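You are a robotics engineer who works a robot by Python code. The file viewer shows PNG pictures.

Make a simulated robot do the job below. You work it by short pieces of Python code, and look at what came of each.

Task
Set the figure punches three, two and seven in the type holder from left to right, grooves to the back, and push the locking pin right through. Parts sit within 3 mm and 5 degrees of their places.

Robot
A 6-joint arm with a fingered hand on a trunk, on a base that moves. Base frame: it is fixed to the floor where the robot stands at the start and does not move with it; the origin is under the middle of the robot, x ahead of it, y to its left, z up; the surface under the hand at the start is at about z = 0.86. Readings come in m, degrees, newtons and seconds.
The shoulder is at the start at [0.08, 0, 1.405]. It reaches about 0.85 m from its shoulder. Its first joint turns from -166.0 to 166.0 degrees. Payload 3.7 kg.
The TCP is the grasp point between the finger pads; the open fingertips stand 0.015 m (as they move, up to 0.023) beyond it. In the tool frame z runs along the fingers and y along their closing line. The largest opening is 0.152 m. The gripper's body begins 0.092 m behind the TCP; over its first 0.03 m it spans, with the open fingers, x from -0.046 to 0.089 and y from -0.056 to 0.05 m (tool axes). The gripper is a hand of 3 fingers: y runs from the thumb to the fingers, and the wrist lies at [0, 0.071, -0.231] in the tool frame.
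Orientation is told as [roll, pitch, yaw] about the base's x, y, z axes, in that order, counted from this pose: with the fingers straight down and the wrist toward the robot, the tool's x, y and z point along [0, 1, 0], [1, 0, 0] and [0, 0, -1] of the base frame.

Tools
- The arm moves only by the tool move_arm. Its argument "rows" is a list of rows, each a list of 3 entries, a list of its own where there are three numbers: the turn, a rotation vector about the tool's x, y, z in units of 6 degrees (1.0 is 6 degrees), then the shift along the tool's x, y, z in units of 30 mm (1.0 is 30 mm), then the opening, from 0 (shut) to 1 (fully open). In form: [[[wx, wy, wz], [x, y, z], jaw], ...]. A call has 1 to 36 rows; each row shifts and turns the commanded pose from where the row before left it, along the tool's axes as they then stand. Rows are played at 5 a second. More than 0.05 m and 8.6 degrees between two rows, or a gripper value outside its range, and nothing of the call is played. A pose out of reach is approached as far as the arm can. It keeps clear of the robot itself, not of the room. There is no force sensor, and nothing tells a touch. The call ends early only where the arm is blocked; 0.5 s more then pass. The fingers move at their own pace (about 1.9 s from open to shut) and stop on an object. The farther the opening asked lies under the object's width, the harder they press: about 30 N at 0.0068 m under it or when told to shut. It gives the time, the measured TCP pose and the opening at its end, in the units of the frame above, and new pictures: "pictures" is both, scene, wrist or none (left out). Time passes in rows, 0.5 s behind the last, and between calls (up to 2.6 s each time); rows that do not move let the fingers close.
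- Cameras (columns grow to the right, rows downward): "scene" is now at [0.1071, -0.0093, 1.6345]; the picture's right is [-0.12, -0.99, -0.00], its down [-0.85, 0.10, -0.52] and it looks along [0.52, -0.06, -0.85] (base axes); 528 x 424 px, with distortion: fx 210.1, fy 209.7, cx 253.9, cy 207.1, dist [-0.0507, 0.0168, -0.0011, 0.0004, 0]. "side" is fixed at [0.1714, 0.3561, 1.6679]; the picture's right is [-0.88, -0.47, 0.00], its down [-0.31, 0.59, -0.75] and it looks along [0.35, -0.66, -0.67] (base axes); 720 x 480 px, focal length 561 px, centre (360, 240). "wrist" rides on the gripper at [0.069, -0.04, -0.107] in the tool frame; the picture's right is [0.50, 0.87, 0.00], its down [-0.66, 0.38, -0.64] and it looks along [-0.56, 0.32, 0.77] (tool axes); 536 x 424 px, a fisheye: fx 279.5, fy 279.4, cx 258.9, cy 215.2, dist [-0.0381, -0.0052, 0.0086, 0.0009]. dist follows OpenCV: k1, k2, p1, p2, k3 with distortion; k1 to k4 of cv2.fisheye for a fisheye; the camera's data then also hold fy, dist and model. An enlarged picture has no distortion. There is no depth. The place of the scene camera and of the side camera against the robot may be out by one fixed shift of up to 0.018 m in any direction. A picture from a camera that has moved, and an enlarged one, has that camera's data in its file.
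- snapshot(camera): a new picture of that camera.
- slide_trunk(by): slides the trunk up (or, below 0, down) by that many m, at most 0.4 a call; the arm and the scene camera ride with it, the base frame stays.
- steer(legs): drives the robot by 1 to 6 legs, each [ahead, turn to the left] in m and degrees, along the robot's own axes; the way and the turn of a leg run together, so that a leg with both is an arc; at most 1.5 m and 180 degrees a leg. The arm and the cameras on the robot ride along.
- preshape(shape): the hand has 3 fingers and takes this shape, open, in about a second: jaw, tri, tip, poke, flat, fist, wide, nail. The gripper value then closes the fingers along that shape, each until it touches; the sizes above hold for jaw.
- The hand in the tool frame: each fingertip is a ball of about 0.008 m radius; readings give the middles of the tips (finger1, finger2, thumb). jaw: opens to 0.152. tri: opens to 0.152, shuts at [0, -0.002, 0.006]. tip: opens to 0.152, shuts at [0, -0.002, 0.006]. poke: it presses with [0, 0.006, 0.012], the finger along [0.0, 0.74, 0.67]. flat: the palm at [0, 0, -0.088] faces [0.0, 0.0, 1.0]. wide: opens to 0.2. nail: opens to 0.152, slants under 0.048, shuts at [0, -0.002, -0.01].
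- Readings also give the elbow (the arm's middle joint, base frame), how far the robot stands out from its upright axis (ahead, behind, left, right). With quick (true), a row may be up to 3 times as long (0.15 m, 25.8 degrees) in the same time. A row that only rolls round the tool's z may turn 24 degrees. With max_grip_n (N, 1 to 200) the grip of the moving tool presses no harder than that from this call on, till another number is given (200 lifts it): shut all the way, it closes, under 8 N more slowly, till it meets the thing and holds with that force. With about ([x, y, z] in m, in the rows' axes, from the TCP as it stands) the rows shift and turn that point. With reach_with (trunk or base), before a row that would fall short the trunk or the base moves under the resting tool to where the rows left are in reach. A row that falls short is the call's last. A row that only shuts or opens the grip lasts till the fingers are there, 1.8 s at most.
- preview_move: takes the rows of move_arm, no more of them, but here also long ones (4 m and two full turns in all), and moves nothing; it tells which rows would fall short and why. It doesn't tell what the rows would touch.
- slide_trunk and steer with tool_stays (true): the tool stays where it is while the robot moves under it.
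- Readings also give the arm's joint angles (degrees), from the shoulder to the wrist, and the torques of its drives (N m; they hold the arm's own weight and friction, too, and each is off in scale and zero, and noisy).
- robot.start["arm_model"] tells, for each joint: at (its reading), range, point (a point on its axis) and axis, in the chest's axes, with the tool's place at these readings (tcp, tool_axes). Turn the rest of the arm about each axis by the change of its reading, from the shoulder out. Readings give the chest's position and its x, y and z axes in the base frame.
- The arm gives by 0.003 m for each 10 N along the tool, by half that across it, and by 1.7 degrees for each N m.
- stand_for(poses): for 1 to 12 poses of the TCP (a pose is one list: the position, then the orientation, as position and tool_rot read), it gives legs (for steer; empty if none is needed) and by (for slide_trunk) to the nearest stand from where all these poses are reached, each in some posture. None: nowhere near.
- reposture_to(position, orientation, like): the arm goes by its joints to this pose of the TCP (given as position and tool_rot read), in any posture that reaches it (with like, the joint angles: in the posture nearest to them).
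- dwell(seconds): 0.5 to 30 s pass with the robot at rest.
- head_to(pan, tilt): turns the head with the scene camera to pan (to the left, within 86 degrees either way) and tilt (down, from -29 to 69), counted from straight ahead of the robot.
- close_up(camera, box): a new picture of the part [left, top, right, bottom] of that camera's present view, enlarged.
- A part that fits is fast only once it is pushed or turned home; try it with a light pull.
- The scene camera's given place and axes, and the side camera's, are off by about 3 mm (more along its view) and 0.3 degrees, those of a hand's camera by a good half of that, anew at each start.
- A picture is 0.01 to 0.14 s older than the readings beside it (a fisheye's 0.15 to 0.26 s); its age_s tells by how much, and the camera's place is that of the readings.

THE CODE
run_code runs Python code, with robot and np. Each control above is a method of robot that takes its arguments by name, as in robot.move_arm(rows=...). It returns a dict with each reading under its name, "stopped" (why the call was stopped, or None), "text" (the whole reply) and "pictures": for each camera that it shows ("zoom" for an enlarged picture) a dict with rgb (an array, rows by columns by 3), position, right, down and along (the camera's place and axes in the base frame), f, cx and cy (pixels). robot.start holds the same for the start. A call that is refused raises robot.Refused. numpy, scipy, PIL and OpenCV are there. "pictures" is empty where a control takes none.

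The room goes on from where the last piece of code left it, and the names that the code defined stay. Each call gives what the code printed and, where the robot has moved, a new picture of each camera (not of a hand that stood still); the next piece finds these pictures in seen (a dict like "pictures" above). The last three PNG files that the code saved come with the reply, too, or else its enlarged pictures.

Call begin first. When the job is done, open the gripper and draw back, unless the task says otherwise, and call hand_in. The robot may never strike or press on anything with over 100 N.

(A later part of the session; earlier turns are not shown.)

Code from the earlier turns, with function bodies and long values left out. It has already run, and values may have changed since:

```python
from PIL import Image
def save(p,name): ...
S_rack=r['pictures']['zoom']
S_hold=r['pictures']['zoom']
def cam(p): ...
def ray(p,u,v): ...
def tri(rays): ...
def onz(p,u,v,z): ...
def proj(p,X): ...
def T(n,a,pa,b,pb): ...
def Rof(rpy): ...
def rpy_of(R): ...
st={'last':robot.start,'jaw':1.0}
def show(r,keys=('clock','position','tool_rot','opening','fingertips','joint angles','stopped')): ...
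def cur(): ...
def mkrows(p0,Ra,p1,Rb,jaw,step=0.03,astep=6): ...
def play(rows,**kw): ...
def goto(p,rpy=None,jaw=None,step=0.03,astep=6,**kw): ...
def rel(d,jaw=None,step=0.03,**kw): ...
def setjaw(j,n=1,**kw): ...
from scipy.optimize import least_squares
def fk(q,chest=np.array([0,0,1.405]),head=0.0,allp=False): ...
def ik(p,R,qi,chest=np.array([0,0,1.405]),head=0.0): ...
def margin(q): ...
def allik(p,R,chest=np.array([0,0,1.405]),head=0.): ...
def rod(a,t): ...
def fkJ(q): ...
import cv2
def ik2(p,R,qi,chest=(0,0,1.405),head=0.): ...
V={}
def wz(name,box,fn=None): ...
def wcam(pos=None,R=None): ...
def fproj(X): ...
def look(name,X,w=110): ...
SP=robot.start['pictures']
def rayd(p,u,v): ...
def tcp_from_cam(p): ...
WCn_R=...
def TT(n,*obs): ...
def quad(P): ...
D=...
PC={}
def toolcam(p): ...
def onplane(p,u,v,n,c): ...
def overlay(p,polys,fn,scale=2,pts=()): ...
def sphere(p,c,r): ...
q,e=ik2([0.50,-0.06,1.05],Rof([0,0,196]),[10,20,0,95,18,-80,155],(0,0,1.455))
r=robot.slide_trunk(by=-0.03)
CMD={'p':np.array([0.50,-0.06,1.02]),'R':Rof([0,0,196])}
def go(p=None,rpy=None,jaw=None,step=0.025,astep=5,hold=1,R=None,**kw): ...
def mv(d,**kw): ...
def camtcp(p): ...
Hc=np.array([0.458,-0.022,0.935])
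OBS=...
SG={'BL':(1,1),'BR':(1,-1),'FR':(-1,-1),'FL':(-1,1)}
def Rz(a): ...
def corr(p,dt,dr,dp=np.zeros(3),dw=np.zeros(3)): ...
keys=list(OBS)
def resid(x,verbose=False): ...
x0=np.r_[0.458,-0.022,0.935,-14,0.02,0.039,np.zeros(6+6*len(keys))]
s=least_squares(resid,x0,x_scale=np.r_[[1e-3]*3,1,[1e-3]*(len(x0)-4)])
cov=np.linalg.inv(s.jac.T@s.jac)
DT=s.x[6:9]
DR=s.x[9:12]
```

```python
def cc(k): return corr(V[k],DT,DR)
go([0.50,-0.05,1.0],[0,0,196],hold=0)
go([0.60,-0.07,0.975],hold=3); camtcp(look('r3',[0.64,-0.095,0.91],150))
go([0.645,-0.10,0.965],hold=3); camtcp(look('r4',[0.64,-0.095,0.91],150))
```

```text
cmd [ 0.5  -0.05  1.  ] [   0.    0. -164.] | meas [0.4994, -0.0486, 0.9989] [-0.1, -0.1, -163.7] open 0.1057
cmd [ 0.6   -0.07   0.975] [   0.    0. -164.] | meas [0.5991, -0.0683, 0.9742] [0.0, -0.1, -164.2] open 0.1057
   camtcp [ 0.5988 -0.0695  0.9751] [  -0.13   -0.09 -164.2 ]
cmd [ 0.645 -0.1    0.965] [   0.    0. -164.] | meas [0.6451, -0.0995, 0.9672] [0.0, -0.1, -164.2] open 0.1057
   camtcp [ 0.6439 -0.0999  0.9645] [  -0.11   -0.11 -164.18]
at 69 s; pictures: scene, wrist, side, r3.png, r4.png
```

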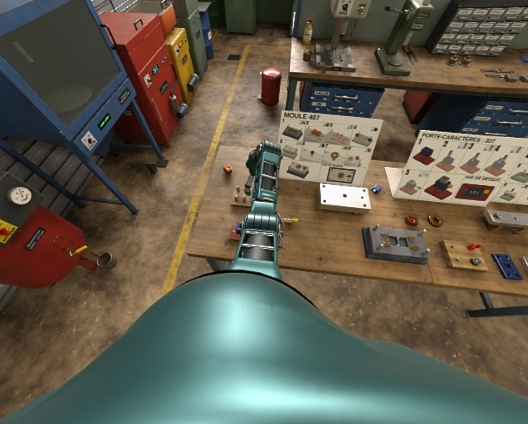

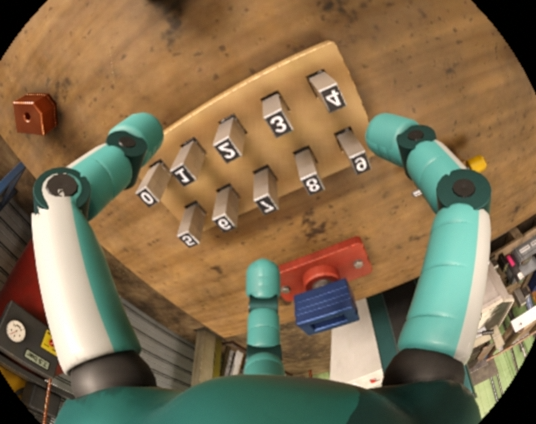

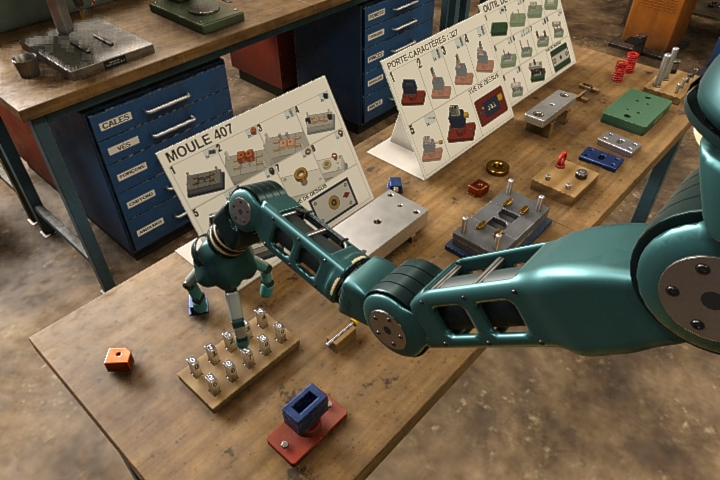

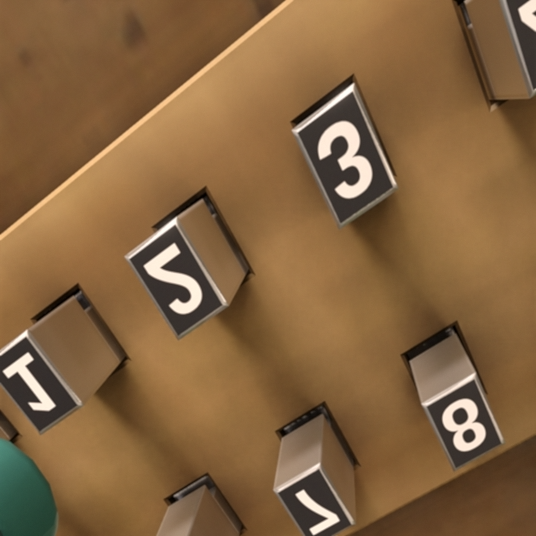

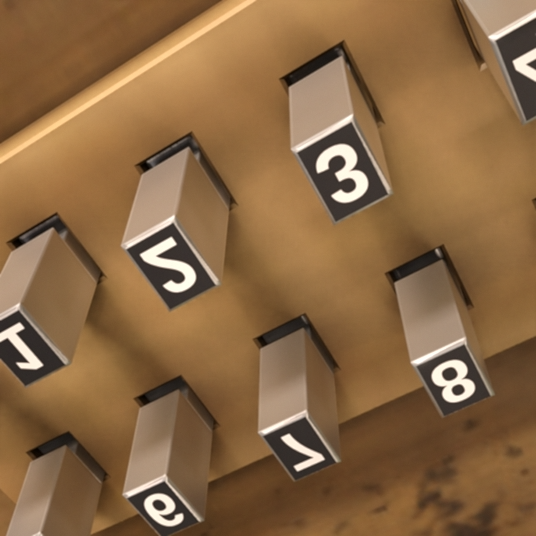

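```python
def TC(n,*obs,pr=True):
    x,e=tri([ray(cc(k),u,v) for k,u,v in obs])
    if pr: print(n,x,np.round(np.array(e)*1000,1))
    return x
D2={'3':([(355,83),(397,186),(341,227),(291,130)],[(353,115),(392,194),(335,224),(291,151)]),
'2':([(175,219),(227,306),(179,340),(125,257)],[(174,216),(219,284),(169,310),(122,246)]),
'7':([(319,465),(355,523),None,(273,491)],[(305,412),(340,461),(294,482),(258,433)])}
for k in '327':
    P=[]
    for i in range(4):
        o=[('r1',*D[k][0][i]),('r2',*D[k][1][i])]+[(v,*D2[k][j][i]) for j,v in enumerate(('r3','r4')) if D2[k][j][i]]
        P.append(TC(k,*o))
    PC[k]=quad(P)
print(TC('hole3 BR',('r3',354,74),('r4',345,40)), TC('hole2 BR',('r3',206,186),('r4',191,131),('r1',196,291),('r2',134,272)))
```

```text
3 [ 0.6564 -0.1257  0.9196] [1.2 1.5 0.6 0.5]
3 [ 0.6415 -0.1218  0.9197] [1.3 1.4 0.4 0.4]
3 [ 0.6443 -0.1109  0.9196] [1.3 1.5 0.6 0.6]
3 [ 0.6593 -0.1144  0.9196] [1.2 1.3 0.4 0.5]
  centre [ 0.6504 -0.1182  0.9196] depth 0.0154 width 0.0115 yaw -13.9 -14.2
2 [ 0.6655 -0.0909  0.9192] [1.2 1.8 0.5 1.1]
2 [ 0.6505 -0.0874  0.9196] [1.5 1.5 0.7 0.7]
2 [ 0.6533 -0.0763  0.9193] [1.3 1.4 0.8 0.8]
2 [ 0.6682 -0.0799  0.9193] [1.1 1.5 0.5 1. ]
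  centre [ 0.6594 -0.0836  0.9193] depth 0.0154 width 0.0114 yaw -13.5 -14.1
7 [ 0.6177 -0.0785  0.9195] [1.  1.1 0.8 0.8]
7 [ 0.602  -0.0742  0.9176] [0.6 1.  0.5 0.6]
7 [ 0.6058 -0.0639  0.9193] [0.8 1.2 0.5]
7 [ 0.6207 -0.0676  0.9197] [1.2 1.1 0.9 0.9]
  centre [ 0.6116 -0.0711  0.919 ] depth 0.0159 width 0.0111 yaw -14.7 -17.9
hole3 BR [ 0.6569 -0.1275  0.8801] [0.2 0.2]
hole2 BR [ 0.6665 -0.093   0.8824] [0.5 0.6 1.3 1.4]
[ 0.6569 -0.1275  0.8801] [ 0.6665 -0.093   0.8824]
at 69 s; pictures: none, as the robot has not moved
```

```python
ORD=['BR','FR','FL','BL']
OB=[(k,'H',n,uv) for k in OBS for n,uv in OBS[k].items()]
for k in '3278':
    for i,n in enumerate(ORD):
        OB+=[('r1',k,n,D[k][0][i]),('r2',k,n,D[k][1][i])]
        if k in D2: OB+=[(v,k,n,D2[k][j][i]) for j,v in enumerate(('r3','r4')) if D2[k][j][i]]
OB+=[('r4','8','BL',(411,364)),('r4','8','BR',(466,338)),('r4','8','FR',(494,395)),('r4','8','FL',(443,418)),('r3','8','BL',(421,403)),('r3','8','BR',(476,374)),('r3','8','FR',(503,442)),('r3','8','FL',(454,470))]
OB+=[('f1','7','BL',(285,66)),('f1','7','FL',(337,78)),('f1','7','FR',(342,39)),('f1','7','BR',(286,25))]
views=sorted({o[0] for o in OB}); objs=['H','3','2','7','8']
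def unpack(x):
    return x[0:3],x[3:6],x[6:8],x[8:10],x[10:30].reshape(5,4),x[30:].reshape(-1,6)
def resid2(x,sp=0.0005,sw=0.08,verbose=False):
    dt,dr,dH,dP,O,N=unpack(x);out=[dt/0.002,dr/np.radians(0.2),N[:,:3].ravel()/sp,N[:,3:].ravel()/np.radians(sw)]
    cams={k:corr(V[k],dt,dr,N[i,:3],N[i,3:]) for i,k in enumerate(views)}
    for k,ob,n,uv in OB:
        o=O[objs.index(ob)];d=dH if ob=='H' else dP
        e=proj(cams[k],o[:3]+Rz(o[3])@np.array([SG[n][0]*d[0]/2,SG[n][1]*d[1]/2,0]))-uv;out.append(e/1.5)
    tcq=corr(toolcam(V['f1']),dt,dr); out.append([(proj(tcq,[-0.0170,0.0098,0.0])[0]-475)/4])
    return np.concatenate(out)
x0=np.r_[DT,DR,0.0196,0.04,0.0155,0.0114,0.4617,-0.0222,0.938,-14,np.concatenate([np.r_[PC[k],-14] for k in '3278']),np.zeros(6*len(views))]
sc=np.ones(len(x0))*1e-3;sc[13:30:4]=1
s=least_squares(resid2,x0,x_scale=sc,max_nfev=15)
dt,dr,dH,dP,O,N=unpack(s.x);print(s.cost,len(s.fun)-len(x0),dt,np.degrees(dr),dH,dP);print(O)
for k,n in zip(views,N): print(k,np.round(n[:3]*1000,2),np.round(np.degrees(n[3:]),2))
cov=np.linalg.inv(s.jac.T@s.jac);print(np.sqrt(np.diag(cov))[:30]);print('tool offset',WCn_R@dt)
```

```text
66.62710035788623 155 [-0.002   0.0013  0.0015] [-0.1479 -0.1489 -0.0078] [0.0197 0.0405] [0.0156 0.0115]
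[[  0.4614  -0.0225   0.9371 -14.7185]
 [  0.6502  -0.1185   0.9178 -13.7651]
 [  0.6591  -0.0835   0.9173 -13.6677]
 [  0.6108  -0.0711   0.9174 -14.1233]
 [  0.6019  -0.1062   0.9176 -14.2831]]
f1 [0.43 0.17 0.12] [ 0.02 -0.04 -0.01]
h1 [-0.27 -0.38 -0.13] [-0.03  0.02  0.01]
h2 [0.96 0.04 0.09] [-0.   -0.07 -0.01]
h3 [-0.28  0.36 -0.06] [ 0.03  0.02 -0.01]
h4 [ 0.08  0.57 -0.24] [ 0.05 -0.01 -0.01]
h5 [ 0.39 -0.46 -0.26] [-0.02 -0.03  0.  ]
h6 [-0.89 -0.13  0.59] [ 0.    0.07 -0.01]
r1 [-0.73  0.62 -0.54] [0.03 0.07 0.07]
r2 [ 0.06 -0.84  0.09] [-0.06  0.01 -0.09]
r3 [-0.02 -0.12 -0.39] [-0.02 -0.    0.02]
r4 [0.27 0.17 0.72] [ 0.04 -0.    0.03]
[0.0006 0.0014 0.0016 0.0027 0.0028 0.0027 0.0001 0.0002 0.0001 0.0001
 0.0004 0.0004 0.0022 0.2093 0.0004 0.0004 0.0022 0.3845 0.0004 0.0004
 0.0022 0.4565 0.0004 0.0004 0.0022 0.4928 0.0005 0.0004 0.0022 0.4268]
tool offset [-0.0026 -0.0007  0.0003]
at 69 s; pictures: none, as the robot has not moved
```

```python
DT,DR=dt.copy(),dr.copy()
HOLD=O[0].copy(); PP={k:O[objs.index(k)].copy() for k in '327'}
EL=Rz(-14)@np.array([0,1.,0]); EB=Rz(-14)@np.array([1.,0,0]); EZ=np.array([0,0,1.])
SSH=None
r=robot.preshape(shape='tri'); st['last']=r; st['jaw']=1.0
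g=PP['3'][:3]+0.0028*EL
go([g[0],g[1],0.965],jaw=0.155,hold=3); setjaw(0.155,4)
r=go([g[0],g[1],0.938],step=0.01,hold=3); print(r['fingertips'])
p=wz('g1',[200,110,330,240]); camtcp(p)
def sz(name,X,w=90):
    c=SP['side']; u,v=proj(c,np.array(X)-np.array([0.002,0.009,-0.009])*-1*-1*0+np.array([-0.001,0.010,-0.009])); h=w*2/3
    r=robot.close_up(camera='side',box=[int(round(x)) for x in (u-w/2,v-h/2,u+w/2,v+h/2)]); p=r['pictures']['zoom']; V[name]=p; save(p,name+'.png'); return p
sz('s1',[g[0],g[1],0.92],120);
```

```text
cmd [ 0.6509 -0.1158  0.965 ] [   0.    0. -164.] | meas [0.6512, -0.1167, 0.966] [0.0, -0.1, -164.2] open 0.0914
cmd [ 0.6509 -0.1158  0.938 ] [   0.    0. -164.] | meas [0.6493, -0.1163, 0.9378] [0.0, -0.1, -164.2] open 0.0243
[[0.0173, 0.0096, 0.0061], [-0.0174, 0.0102, 0.0063], [0.0002, -0.0197, 0.0056]]
   camtcp [ 0.6506 -0.1155  0.9379] [  -0.02   -0.06 -164.14]
at 74 s; pictures: scene, wrist, side, g1.png, s1.png
```

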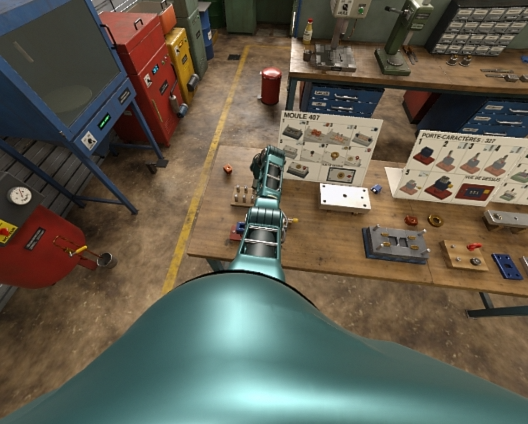

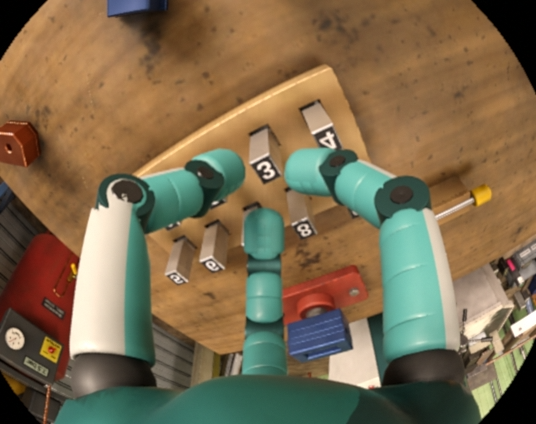

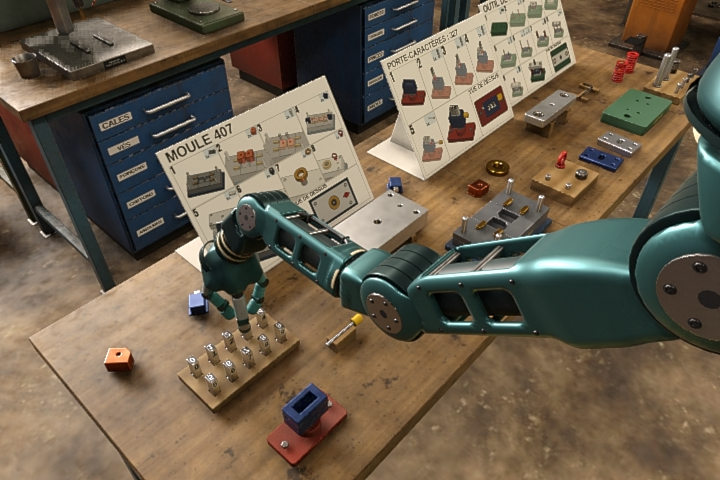

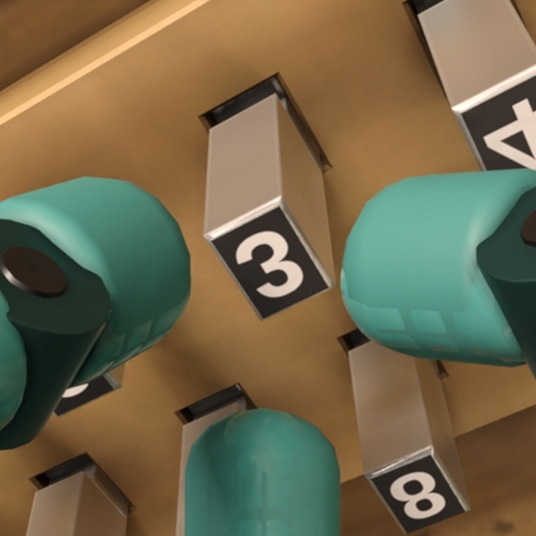

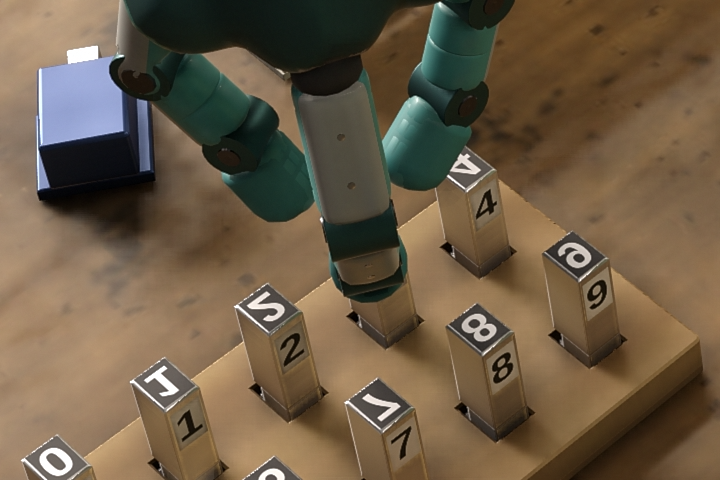

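```python
def boxlines(c,yaw,d,w,h,R=None):
    R=Rz(yaw) if R is None else R
    T=[np.array(c)+R@np.array([a*d/2,b*w/2,0]) for a,b in((1,1),(1,-1),(-1,-1),(-1,1),(1,1))]
    B=[t-R@np.array([0,0,h]) for t in T]
    return [T,B]+[[t,b] for t,b in zip(T,B)][:4]
def tipsW(p,r=None):
    a,b=tcp_from_cam(p); return [a+b@np.array(t) for t in (r or st['last'])['fingertips']]
r=go([g[0],g[1],0.928],step=0.005,hold=2); print(r['fingertips'])
r=go([g[0],g[1],0.9185],step=0.004,hold=2); print(r['fingertips'])
p=wz('g2',[200,110,330,240]); camtcp(p); q=cc('g2')
overlay(q,[(l,'yellow') for l in boxlines(PP['3'][:3],-14,.0156,.0115,0.037)]+[(sphere(q,t,0.008),'red') for t in tipsW(p)],'g2.png')
sz('s1',[g[0],g[1],0.92],120);
```

```text
cmd [ 0.6509 -0.1158  0.928 ] [   0.    0. -164.] | meas [0.6494, -0.116, 0.9282] [0.0, -0.1, -164.2] open 0.0243
[[0.0173, 0.0096, 0.0061], [-0.0174, 0.0102, 0.0063], [0.0002, -0.0197, 0.0056]]
cmd [ 0.6509 -0.1158  0.9185] [   0.    0. -164.] | meas [0.6503, -0.1155, 0.9169] [0.0, -0.1, -164.1] open 0.0243
[[0.0173, 0.0096, 0.0061], [-0.0174, 0.0102, 0.0063], [0.0002, -0.0197, 0.0056]]
   camtcp [ 0.6492 -0.1159  0.9176] [  -0.14   -0.14 -164.11]
at 76 s; pictures: scene, wrist, side, g2.png, s1.png
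```

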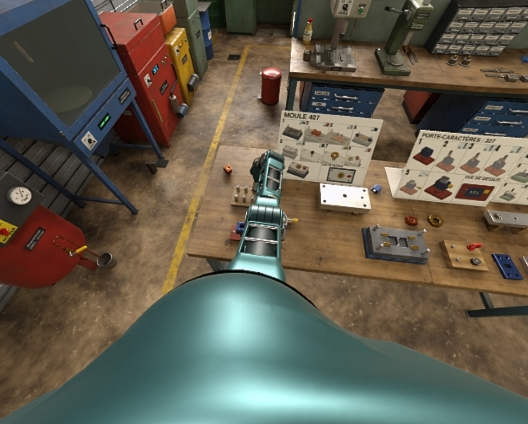

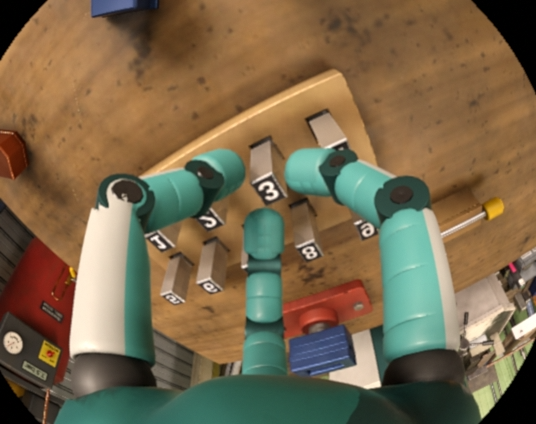

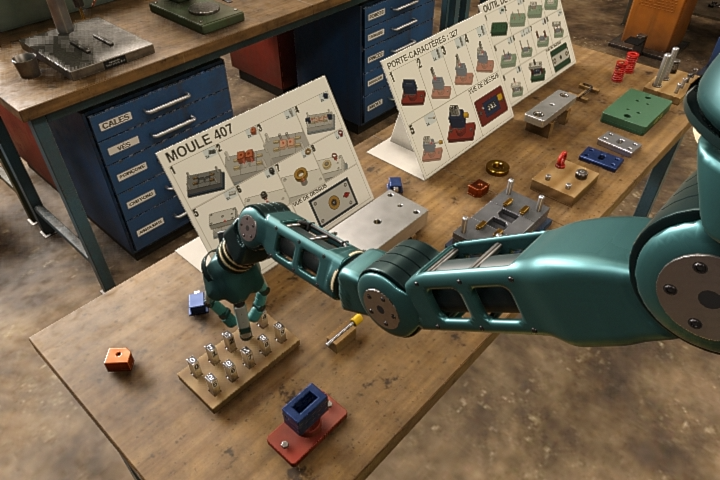

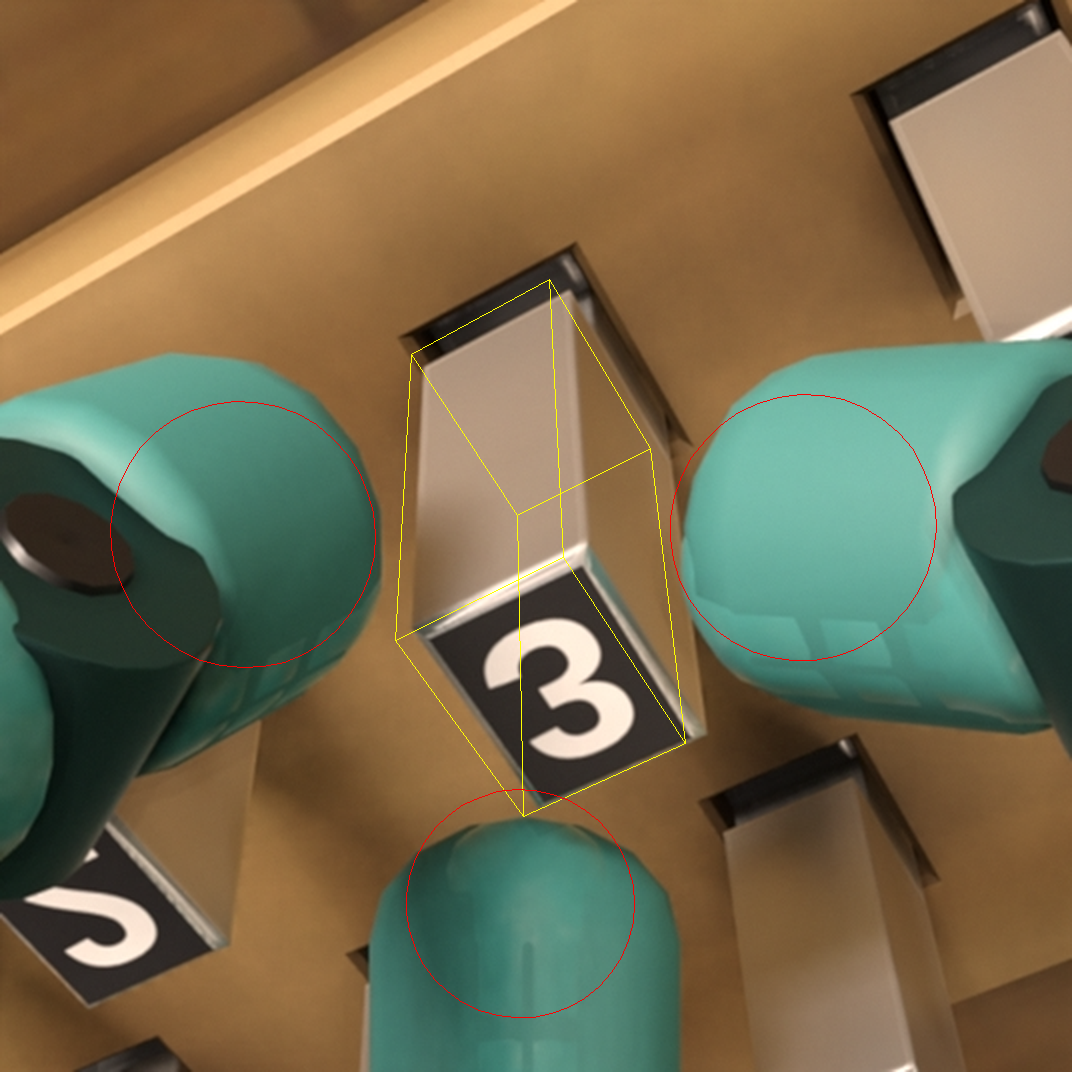

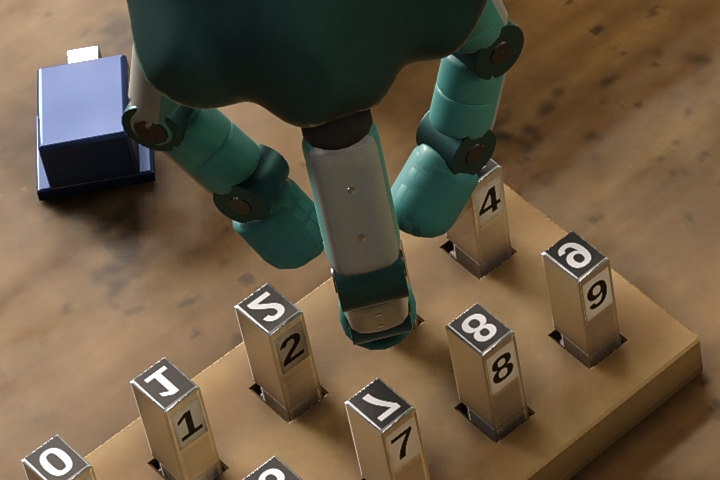

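```python
r=setjaw(0.0,3,max_grip_n=12); show(r)
p=wz('g3',[200,110,330,240]); camtcp(p)
sz('s1',[g[0],g[1],0.92],120);
```

```text
{'clock': 77.6, 'position': [0.6501, -0.1157, 0.9165], 'tool_rot': [0.0, -0.1, -164.2], 'opening': 0.0156, 'fingertips': [[0.0115, 0.0068, 0.0049], [-0.012, 0.0075, 0.0049], [0.0001, -0.014, 0.0052]], 'joint angles': [15.1, 44.0, 0.0, 41.4, 24.6, -52.5, 139.8], 'stopped': None}
   camtcp [ 0.649  -0.116   0.9172] [  -0.16   -0.13 -164.13]
at 78 s; pictures: scene, wrist, side, g3.png, s1.png
```

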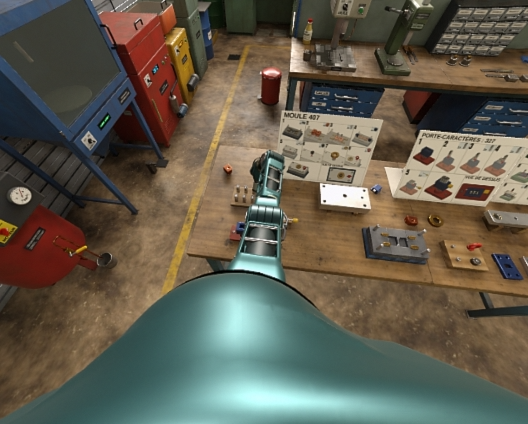

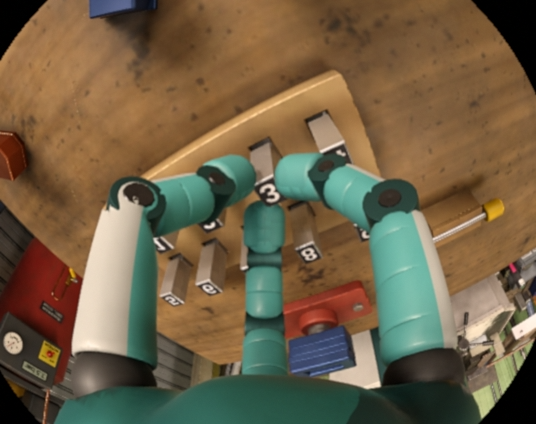

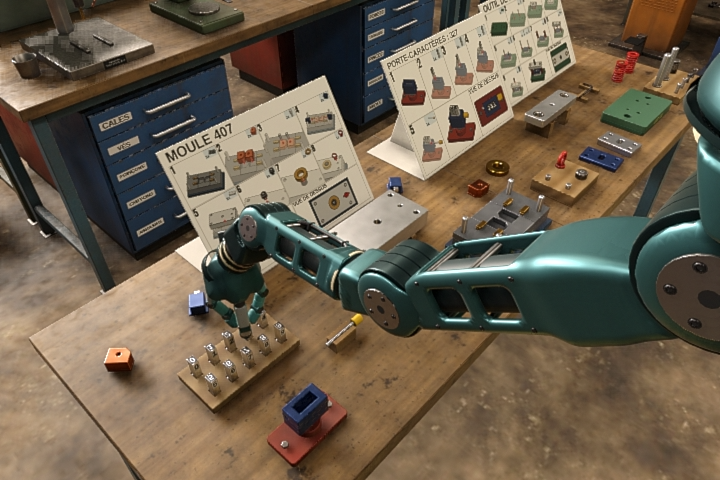

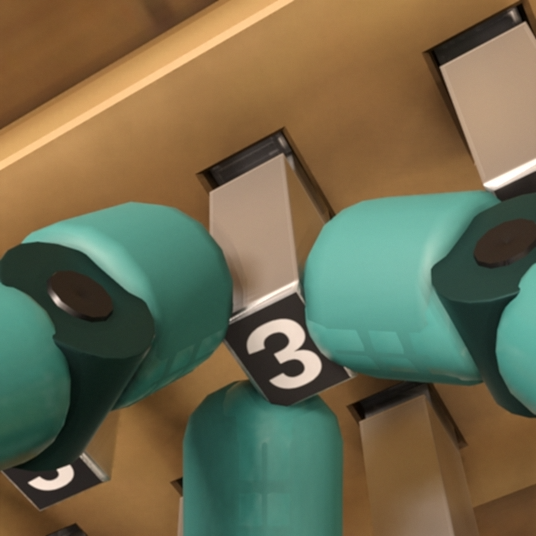

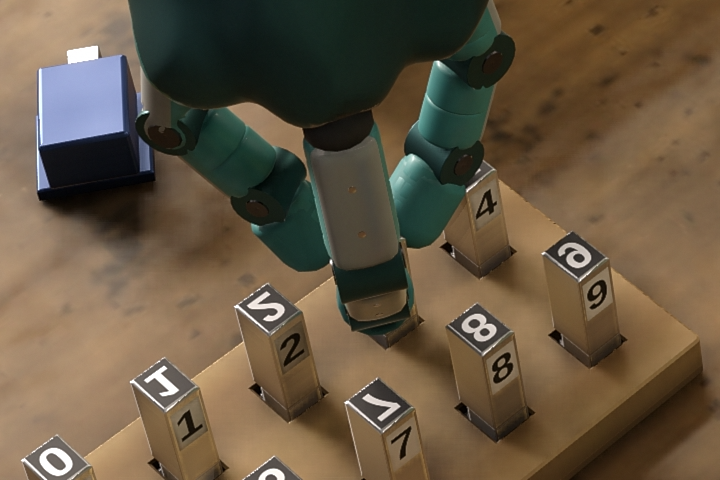

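```python
r=mv([0,0,0.03],step=0.003,hold=1); 
r=mv([0,0,0.04],step=0.008,hold=2); print(r['fingertips'])
p=wz('g4',[200,100,330,230]); camtcp(p)
sz('s1',[g[0],g[1],0.96],120);
```

```text
cmd [ 0.6509 -0.1158  0.9485] [   0.    0. -164.] | meas [0.6502, -0.1153, 0.9492] [0.0, -0.1, -164.2] open 0.0
cmd [ 0.6509 -0.1158  0.9885] [   0.    0. -164.] | meas [0.6526, -0.1161, 0.9887] [0.0, 0.0, -164.2] open 0.0
[[0.0064, 0.0026, 0.0072], [-0.0058, 0.003, 0.0059], [-0.0002, -0.0075, 0.0059]]
   camtcp [ 0.6506 -0.1165  0.9892] [  -0.11   -0.03 -164.24]
at 82 s; pictures: scene, wrist, side, g4.png, s1.png
```

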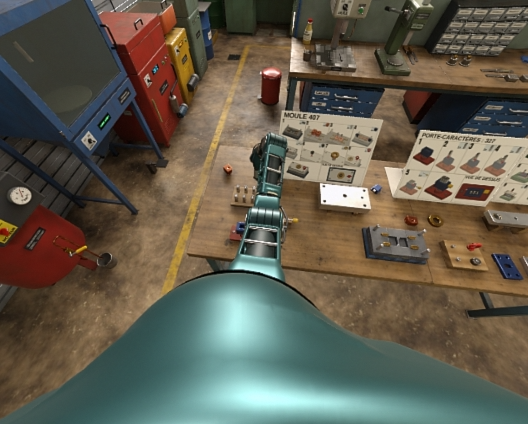

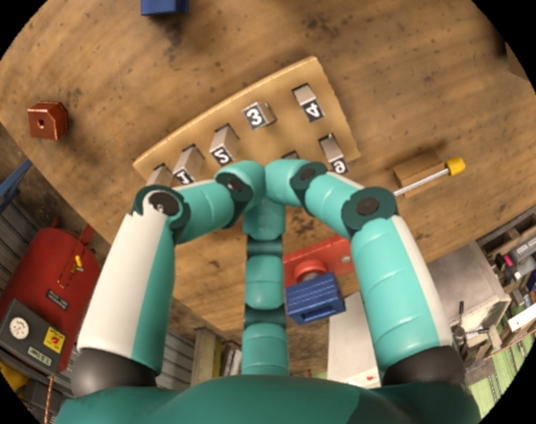

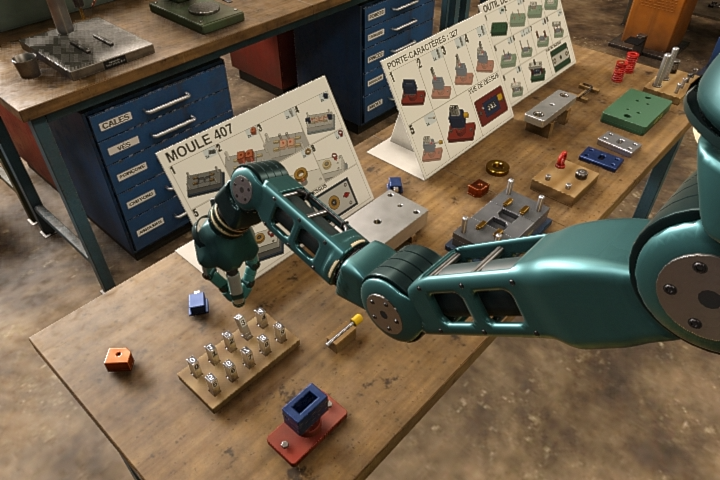

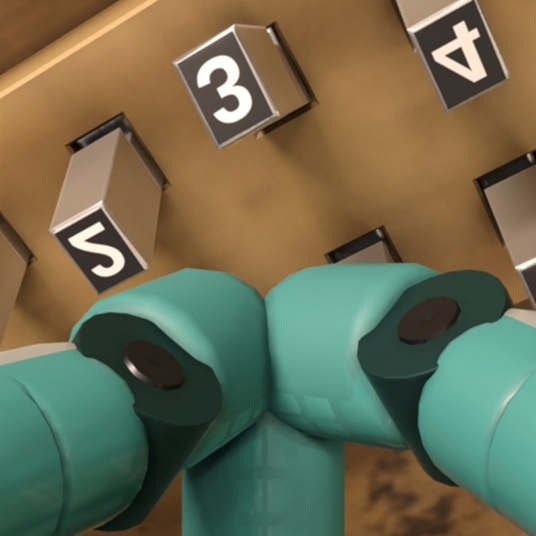

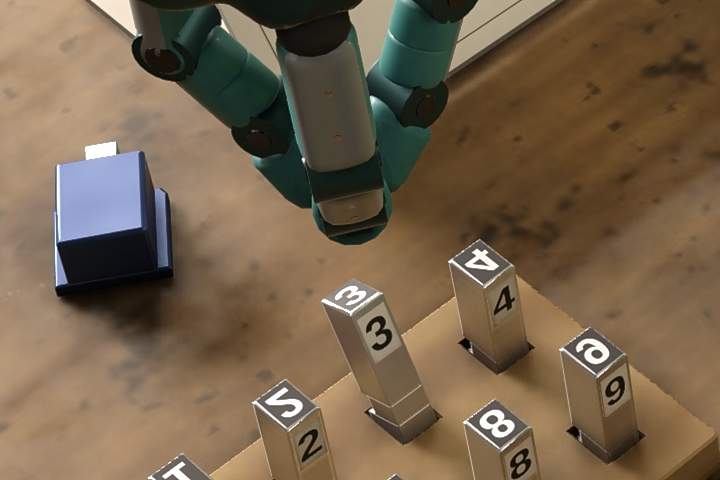

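```python
r=setjaw(0.5,6); 
p=look('t1',[0.653,-0.115,0.915],90); camtcp(p)
sz('s2',[0.652,-0.116,0.91],80)
go([0.675,-0.135,0.985],hold=3); p=look('t2',[0.653,-0.115,0.91],90); camtcp(p)
```

```text
camtcp [ 0.6506 -0.1165  0.989 ] [  -0.12   -0.06 -164.23]
cmd [ 0.675 -0.135  0.985] [   0.    0. -164.] | meas [0.6739, -0.1366, 0.9851] [0.0, -0.1, -164.2] open 0.0753
   camtcp [ 0.6725 -0.1354  0.9851] [  -0.08   -0.17 -164.21]
at 85 s; pictures: scene, wrist, side, t1.png, s2.png, t2.png
```

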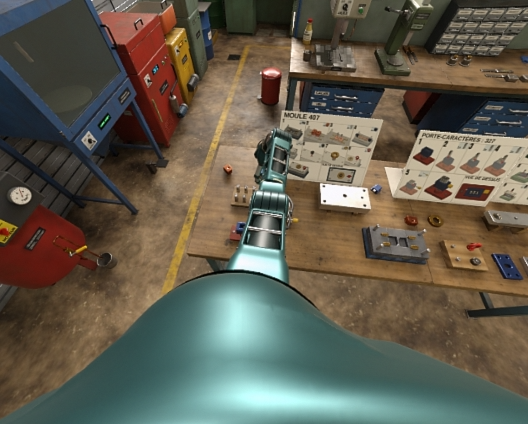

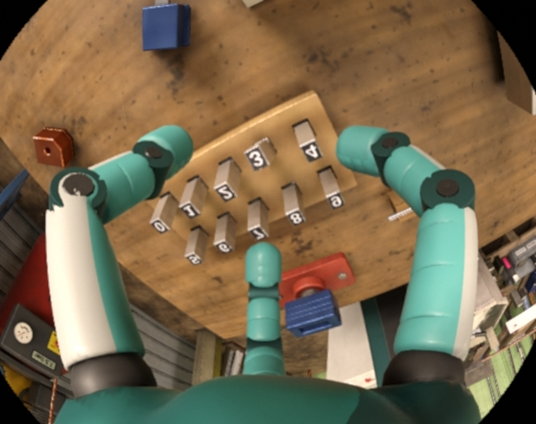

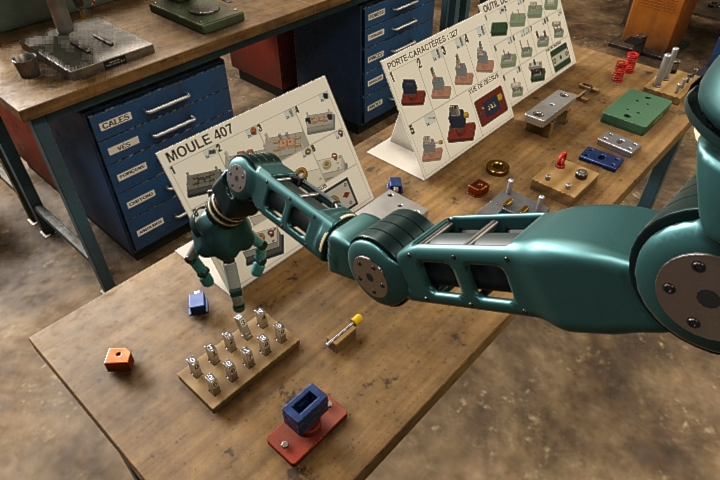

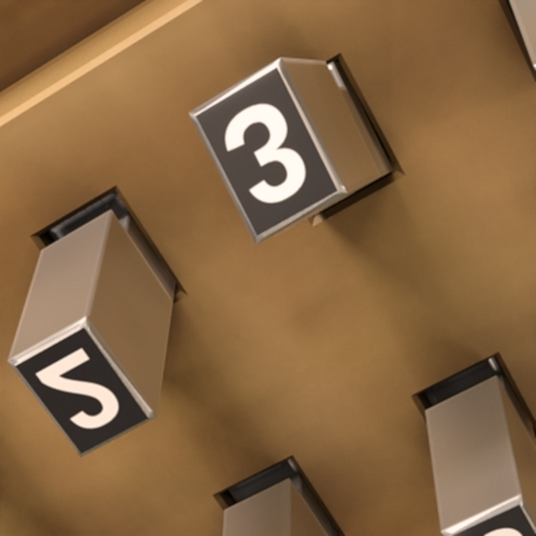

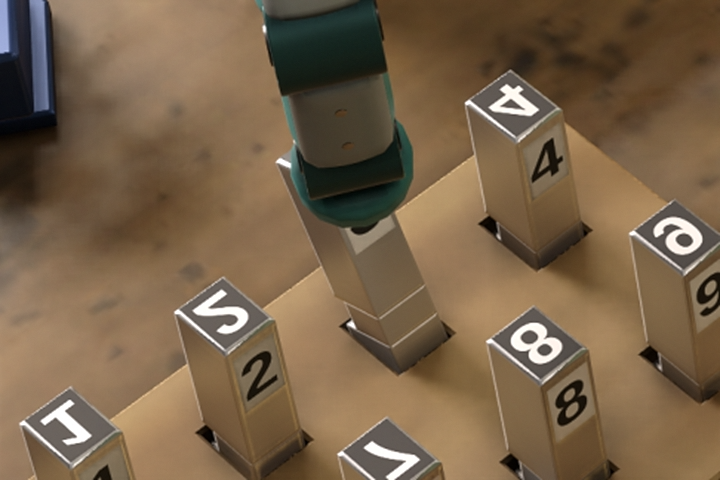

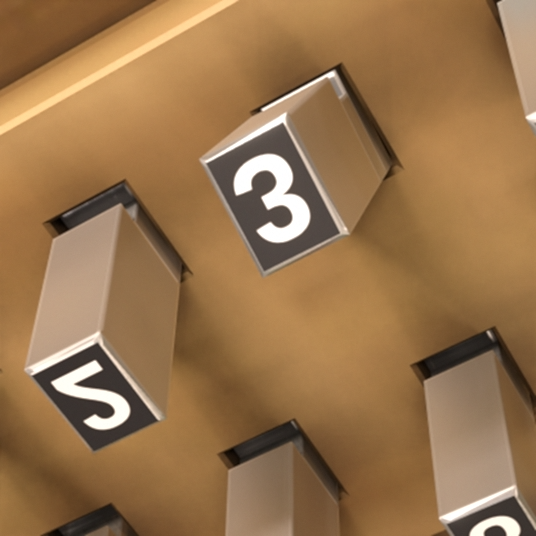

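```python
def corner(o,d,n): return o[:3]+Rz(o[3])@np.array([SG[n][0]*d[0]/2,SG[n][1]*d[1]/2,0])
SO=[(S_hold,corner(HOLD,dH,n),uv) for n,uv in (('BL',(246,177)),('BR',(336,97)),('FR',(381,132)),('FL',(287,213)))]
SO+=[(S_rack,O[objs.index(k)][:3],uv) for k,uv in (('2',(305,149)),('3',(378,97)),('7',(387,219)),('8',(461,164)))]
def f(x): return np.concatenate([(proj(corr(p,np.zeros(3),x[3:],x[:3]),X)-uv) for p,X,uv in SO]+[x[3:]/np.radians(0.3),x[:3]/0.015])
s=least_squares(f,np.zeros(6),x_scale=1e-3); print(s.x,np.round(s.fun,1)); SX=s.x.copy()
def cc(k):
    p=V[k] if isinstance(k,str) else k
    if abs(p['position'][2]-1.6679)<1e-3 and abs(p['position'][1]-0.3561)<1e-3: return corr(p,np.zeros(3),SX[3:],SX[:3])
    return corr(p,DT,DR)
def sz(name,X,w=90):
    u,v=proj(cc(SP['side']),X); h=w*2/3
    r=robot.close_up(camera='side',box=[int(round(x)) for x in (u-w/2,v-h/2,u+w/2,v+h/2)]); p=r['pictures']['zoom']; V[name]=p; save(p,name+'.png'); return p
P=[TC('BR',('t1',280,57),('t2',286,113),('s1',353,279)),TC('FR',('t1',347,192),('t2',348,234),('s1',383,292)),TC('FL',('t1',256,243),('t2',263,277),('s1',351,315)),TC('BL',('t1',190,113),('t2',201,160),('s1',321,300))]
c3=quad(P); d=c3-PP['3'][:3]; print('back %.4f left %.4f up %.4f'%(d@EB,d@EL,d[2]))
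P=np.array(P);n=np.cross(P[0]-P[1]+P[3]-P[2],P[3]-P[0]+P[2]-P[1]);n/=np.linalg.norm(n);print(n@EB,n@EL)
P=[TC('2BR',('t1',85,317),('t2',100,332),('s1',286,380)),TC('2FR',('t1',156,416),('t2',165,418),('s1',316,404)),TC('2FL',('t1',81,456),('t2',94,452),('s1',283,426)),TC('2BL',('t1',8,361),('t2',25,370),('s1',252,402))]
quad(P)
```

```text
[-0.0038  0.0054  0.0196  0.0047  0.007   0.001 ] [-1.6  0.1  1.9 -1.5 -0.4 -0.4  0.1  2.2  2.2  0.9  0.3  0.3  0.1 -1.
 -2.5 -0.7  0.9  1.3  0.2 -0.3  0.4  1.3]
BR [ 0.6704 -0.1301  0.9188] [0.5 0.4 0.2]
FR [ 0.656  -0.1266  0.9243] [0.5 0.4 0.1]
FL [ 0.6589 -0.115   0.9242] [0.4 0.4 0.1]
BL [ 0.6733 -0.1188  0.9192] [0.5 0.4 0.3]
  centre [ 0.6647 -0.1226  0.9216] depth 0.0158 width 0.0118 yaw -14.3 -14.4
back 0.0150 left -0.0005 up 0.0038
0.3321970624523853 -0.018465144172997022
2BR [ 0.6649 -0.0908  0.9171] [0.5 0.5 0.3]
2FR [ 0.6503 -0.0873  0.9185] [0.7 0.5 1. ]
2FL [ 0.6534 -0.0762  0.9189] [0.7 0.6 1.1]
2BL [ 0.6681 -0.0794  0.9175] [0.5 0.4 0.5]
  centre [ 0.6592 -0.0834  0.918 ] depth 0.0151 width 0.0117 yaw -12.9 -15.4
at 85 s; pictures: none, as the robot has not moved
```

```python
c=c3-0.0018*EB+0.0038*EL
go([c[0],c[1],0.96],jaw=0.165,hold=4,max_grip_n=200); setjaw(0.165,4)
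r=go([c[0],c[1],0.94],step=0.007,hold=2); print(r['fingertips'])
p=wz('g5',[200,110,330,240]); camtcp(p); q=cc('g5')
Rt=Rz(-14)@rod([0,1,0],np.radians(19.4))
overlay(q,[(l,'yellow') for l in boxlines(c3,-14,.0156,.0115,0.045,R=Rt)]+[(sphere(q,t,0.008),'red') for t in tipsW(p)],'g5.png')
```

```text
cmd [ 0.6638 -0.1185  0.96  ] [   0.    0. -164.] | meas [0.6635, -0.1201, 0.959] [0.0, -0.1, -164.2] open 0.0246
cmd [ 0.6638 -0.1185  0.94  ] [   0.    0. -164.] | meas [0.6646, -0.1181, 0.9394] [0.0, -0.1, -164.2] open 0.0252
[[0.0177, 0.0102, 0.0058], [-0.0173, 0.01, 0.0059], [0.0002, -0.0213, 0.0059]]
   camtcp [ 0.6635 -0.1183  0.9398] [  -0.21   -0.05 -164.22]
at 89 s; pictures: scene, wrist, side, g5.png
```

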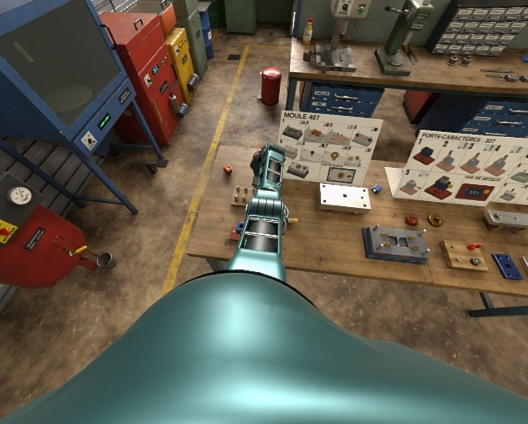

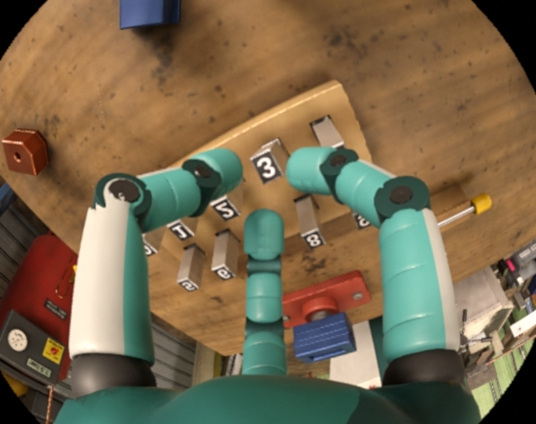

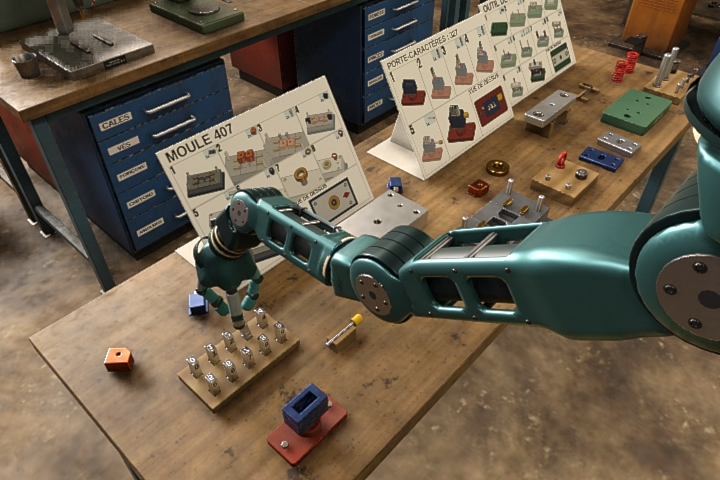

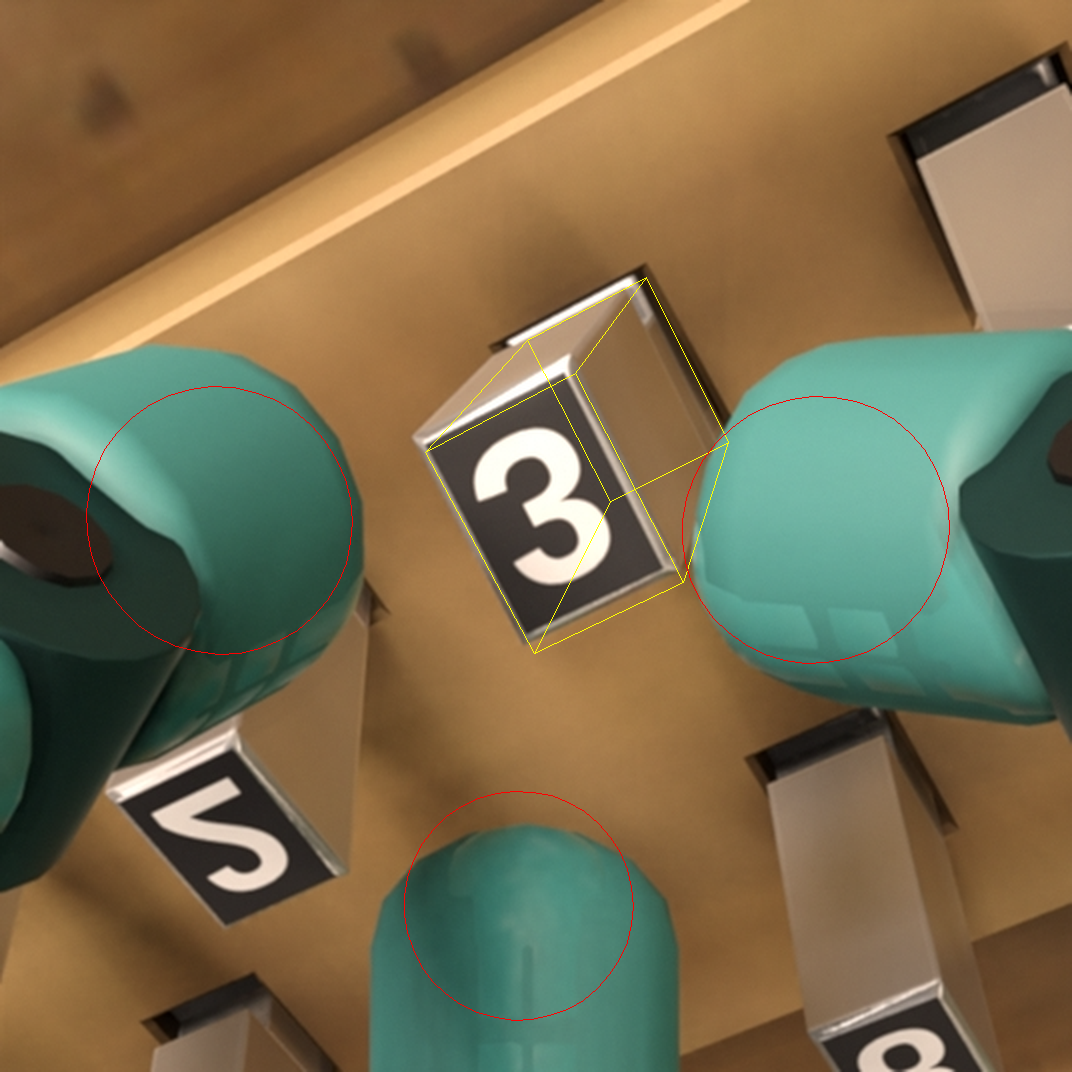

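```python
def strip(ps,fn,cols=3,size=360):
    ims=[np.array(Image.fromarray(np.asarray(p['rgb']).astype('uint8')).resize((size,int(size*p['rgb'].shape[0]/p['rgb'].shape[1])),Image.LANCZOS)) for p in ps]
    while len(ims)%cols: ims.append(np.zeros_like(ims[0]))
    Image.fromarray(np.vstack([np.hstack(ims[i:i+cols]) for i in range(0,len(ims),cols)])).save(fn)
def wq(box=(210,115,320,225)):
    p=robot.close_up(camera='wrist',box=list(box))['pictures']['zoom']; p['tcp']=cur(); return p
ps=[]
r=mv([0.0005,0,-0.0205],step=0.004,hold=2); ps.append(wq())
for i in range(2):
    r=mv(-0.004*EB,step=0.002,hold=2); print(r['fingertips']); ps.append(wq())
strip(ps,'a.png',3,480)
sz('s2',[0.652,-0.116,0.91],80);
```

```text
cmd [ 0.6643 -0.1185  0.9195] [   0.    0. -164.] | meas [0.6652, -0.1196, 0.9182] [0.0, -0.1, -164.1] open 0.0252
cmd [ 0.6604 -0.1175  0.9195] [   0.    0. -164.] | meas [0.6602, -0.1175, 0.9197] [0.0, -0.1, -164.2] open 0.0252
[[0.0177, 0.0102, 0.0058], [-0.0173, 0.01, 0.0059], [0.0002, -0.0213, 0.0059]]
cmd [ 0.6566 -0.1166  0.9195] [   0.    0. -164.] | meas [0.6565, -0.1172, 0.9189] [0.0, -0.1, -164.2] open 0.0252
[[0.0177, 0.0102, 0.0058], [-0.0173, 0.01, 0.0059], [0.0002, -0.0213, 0.0059]]
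at 92 s; pictures: scene, wrist, side, a.png, s2.png
```

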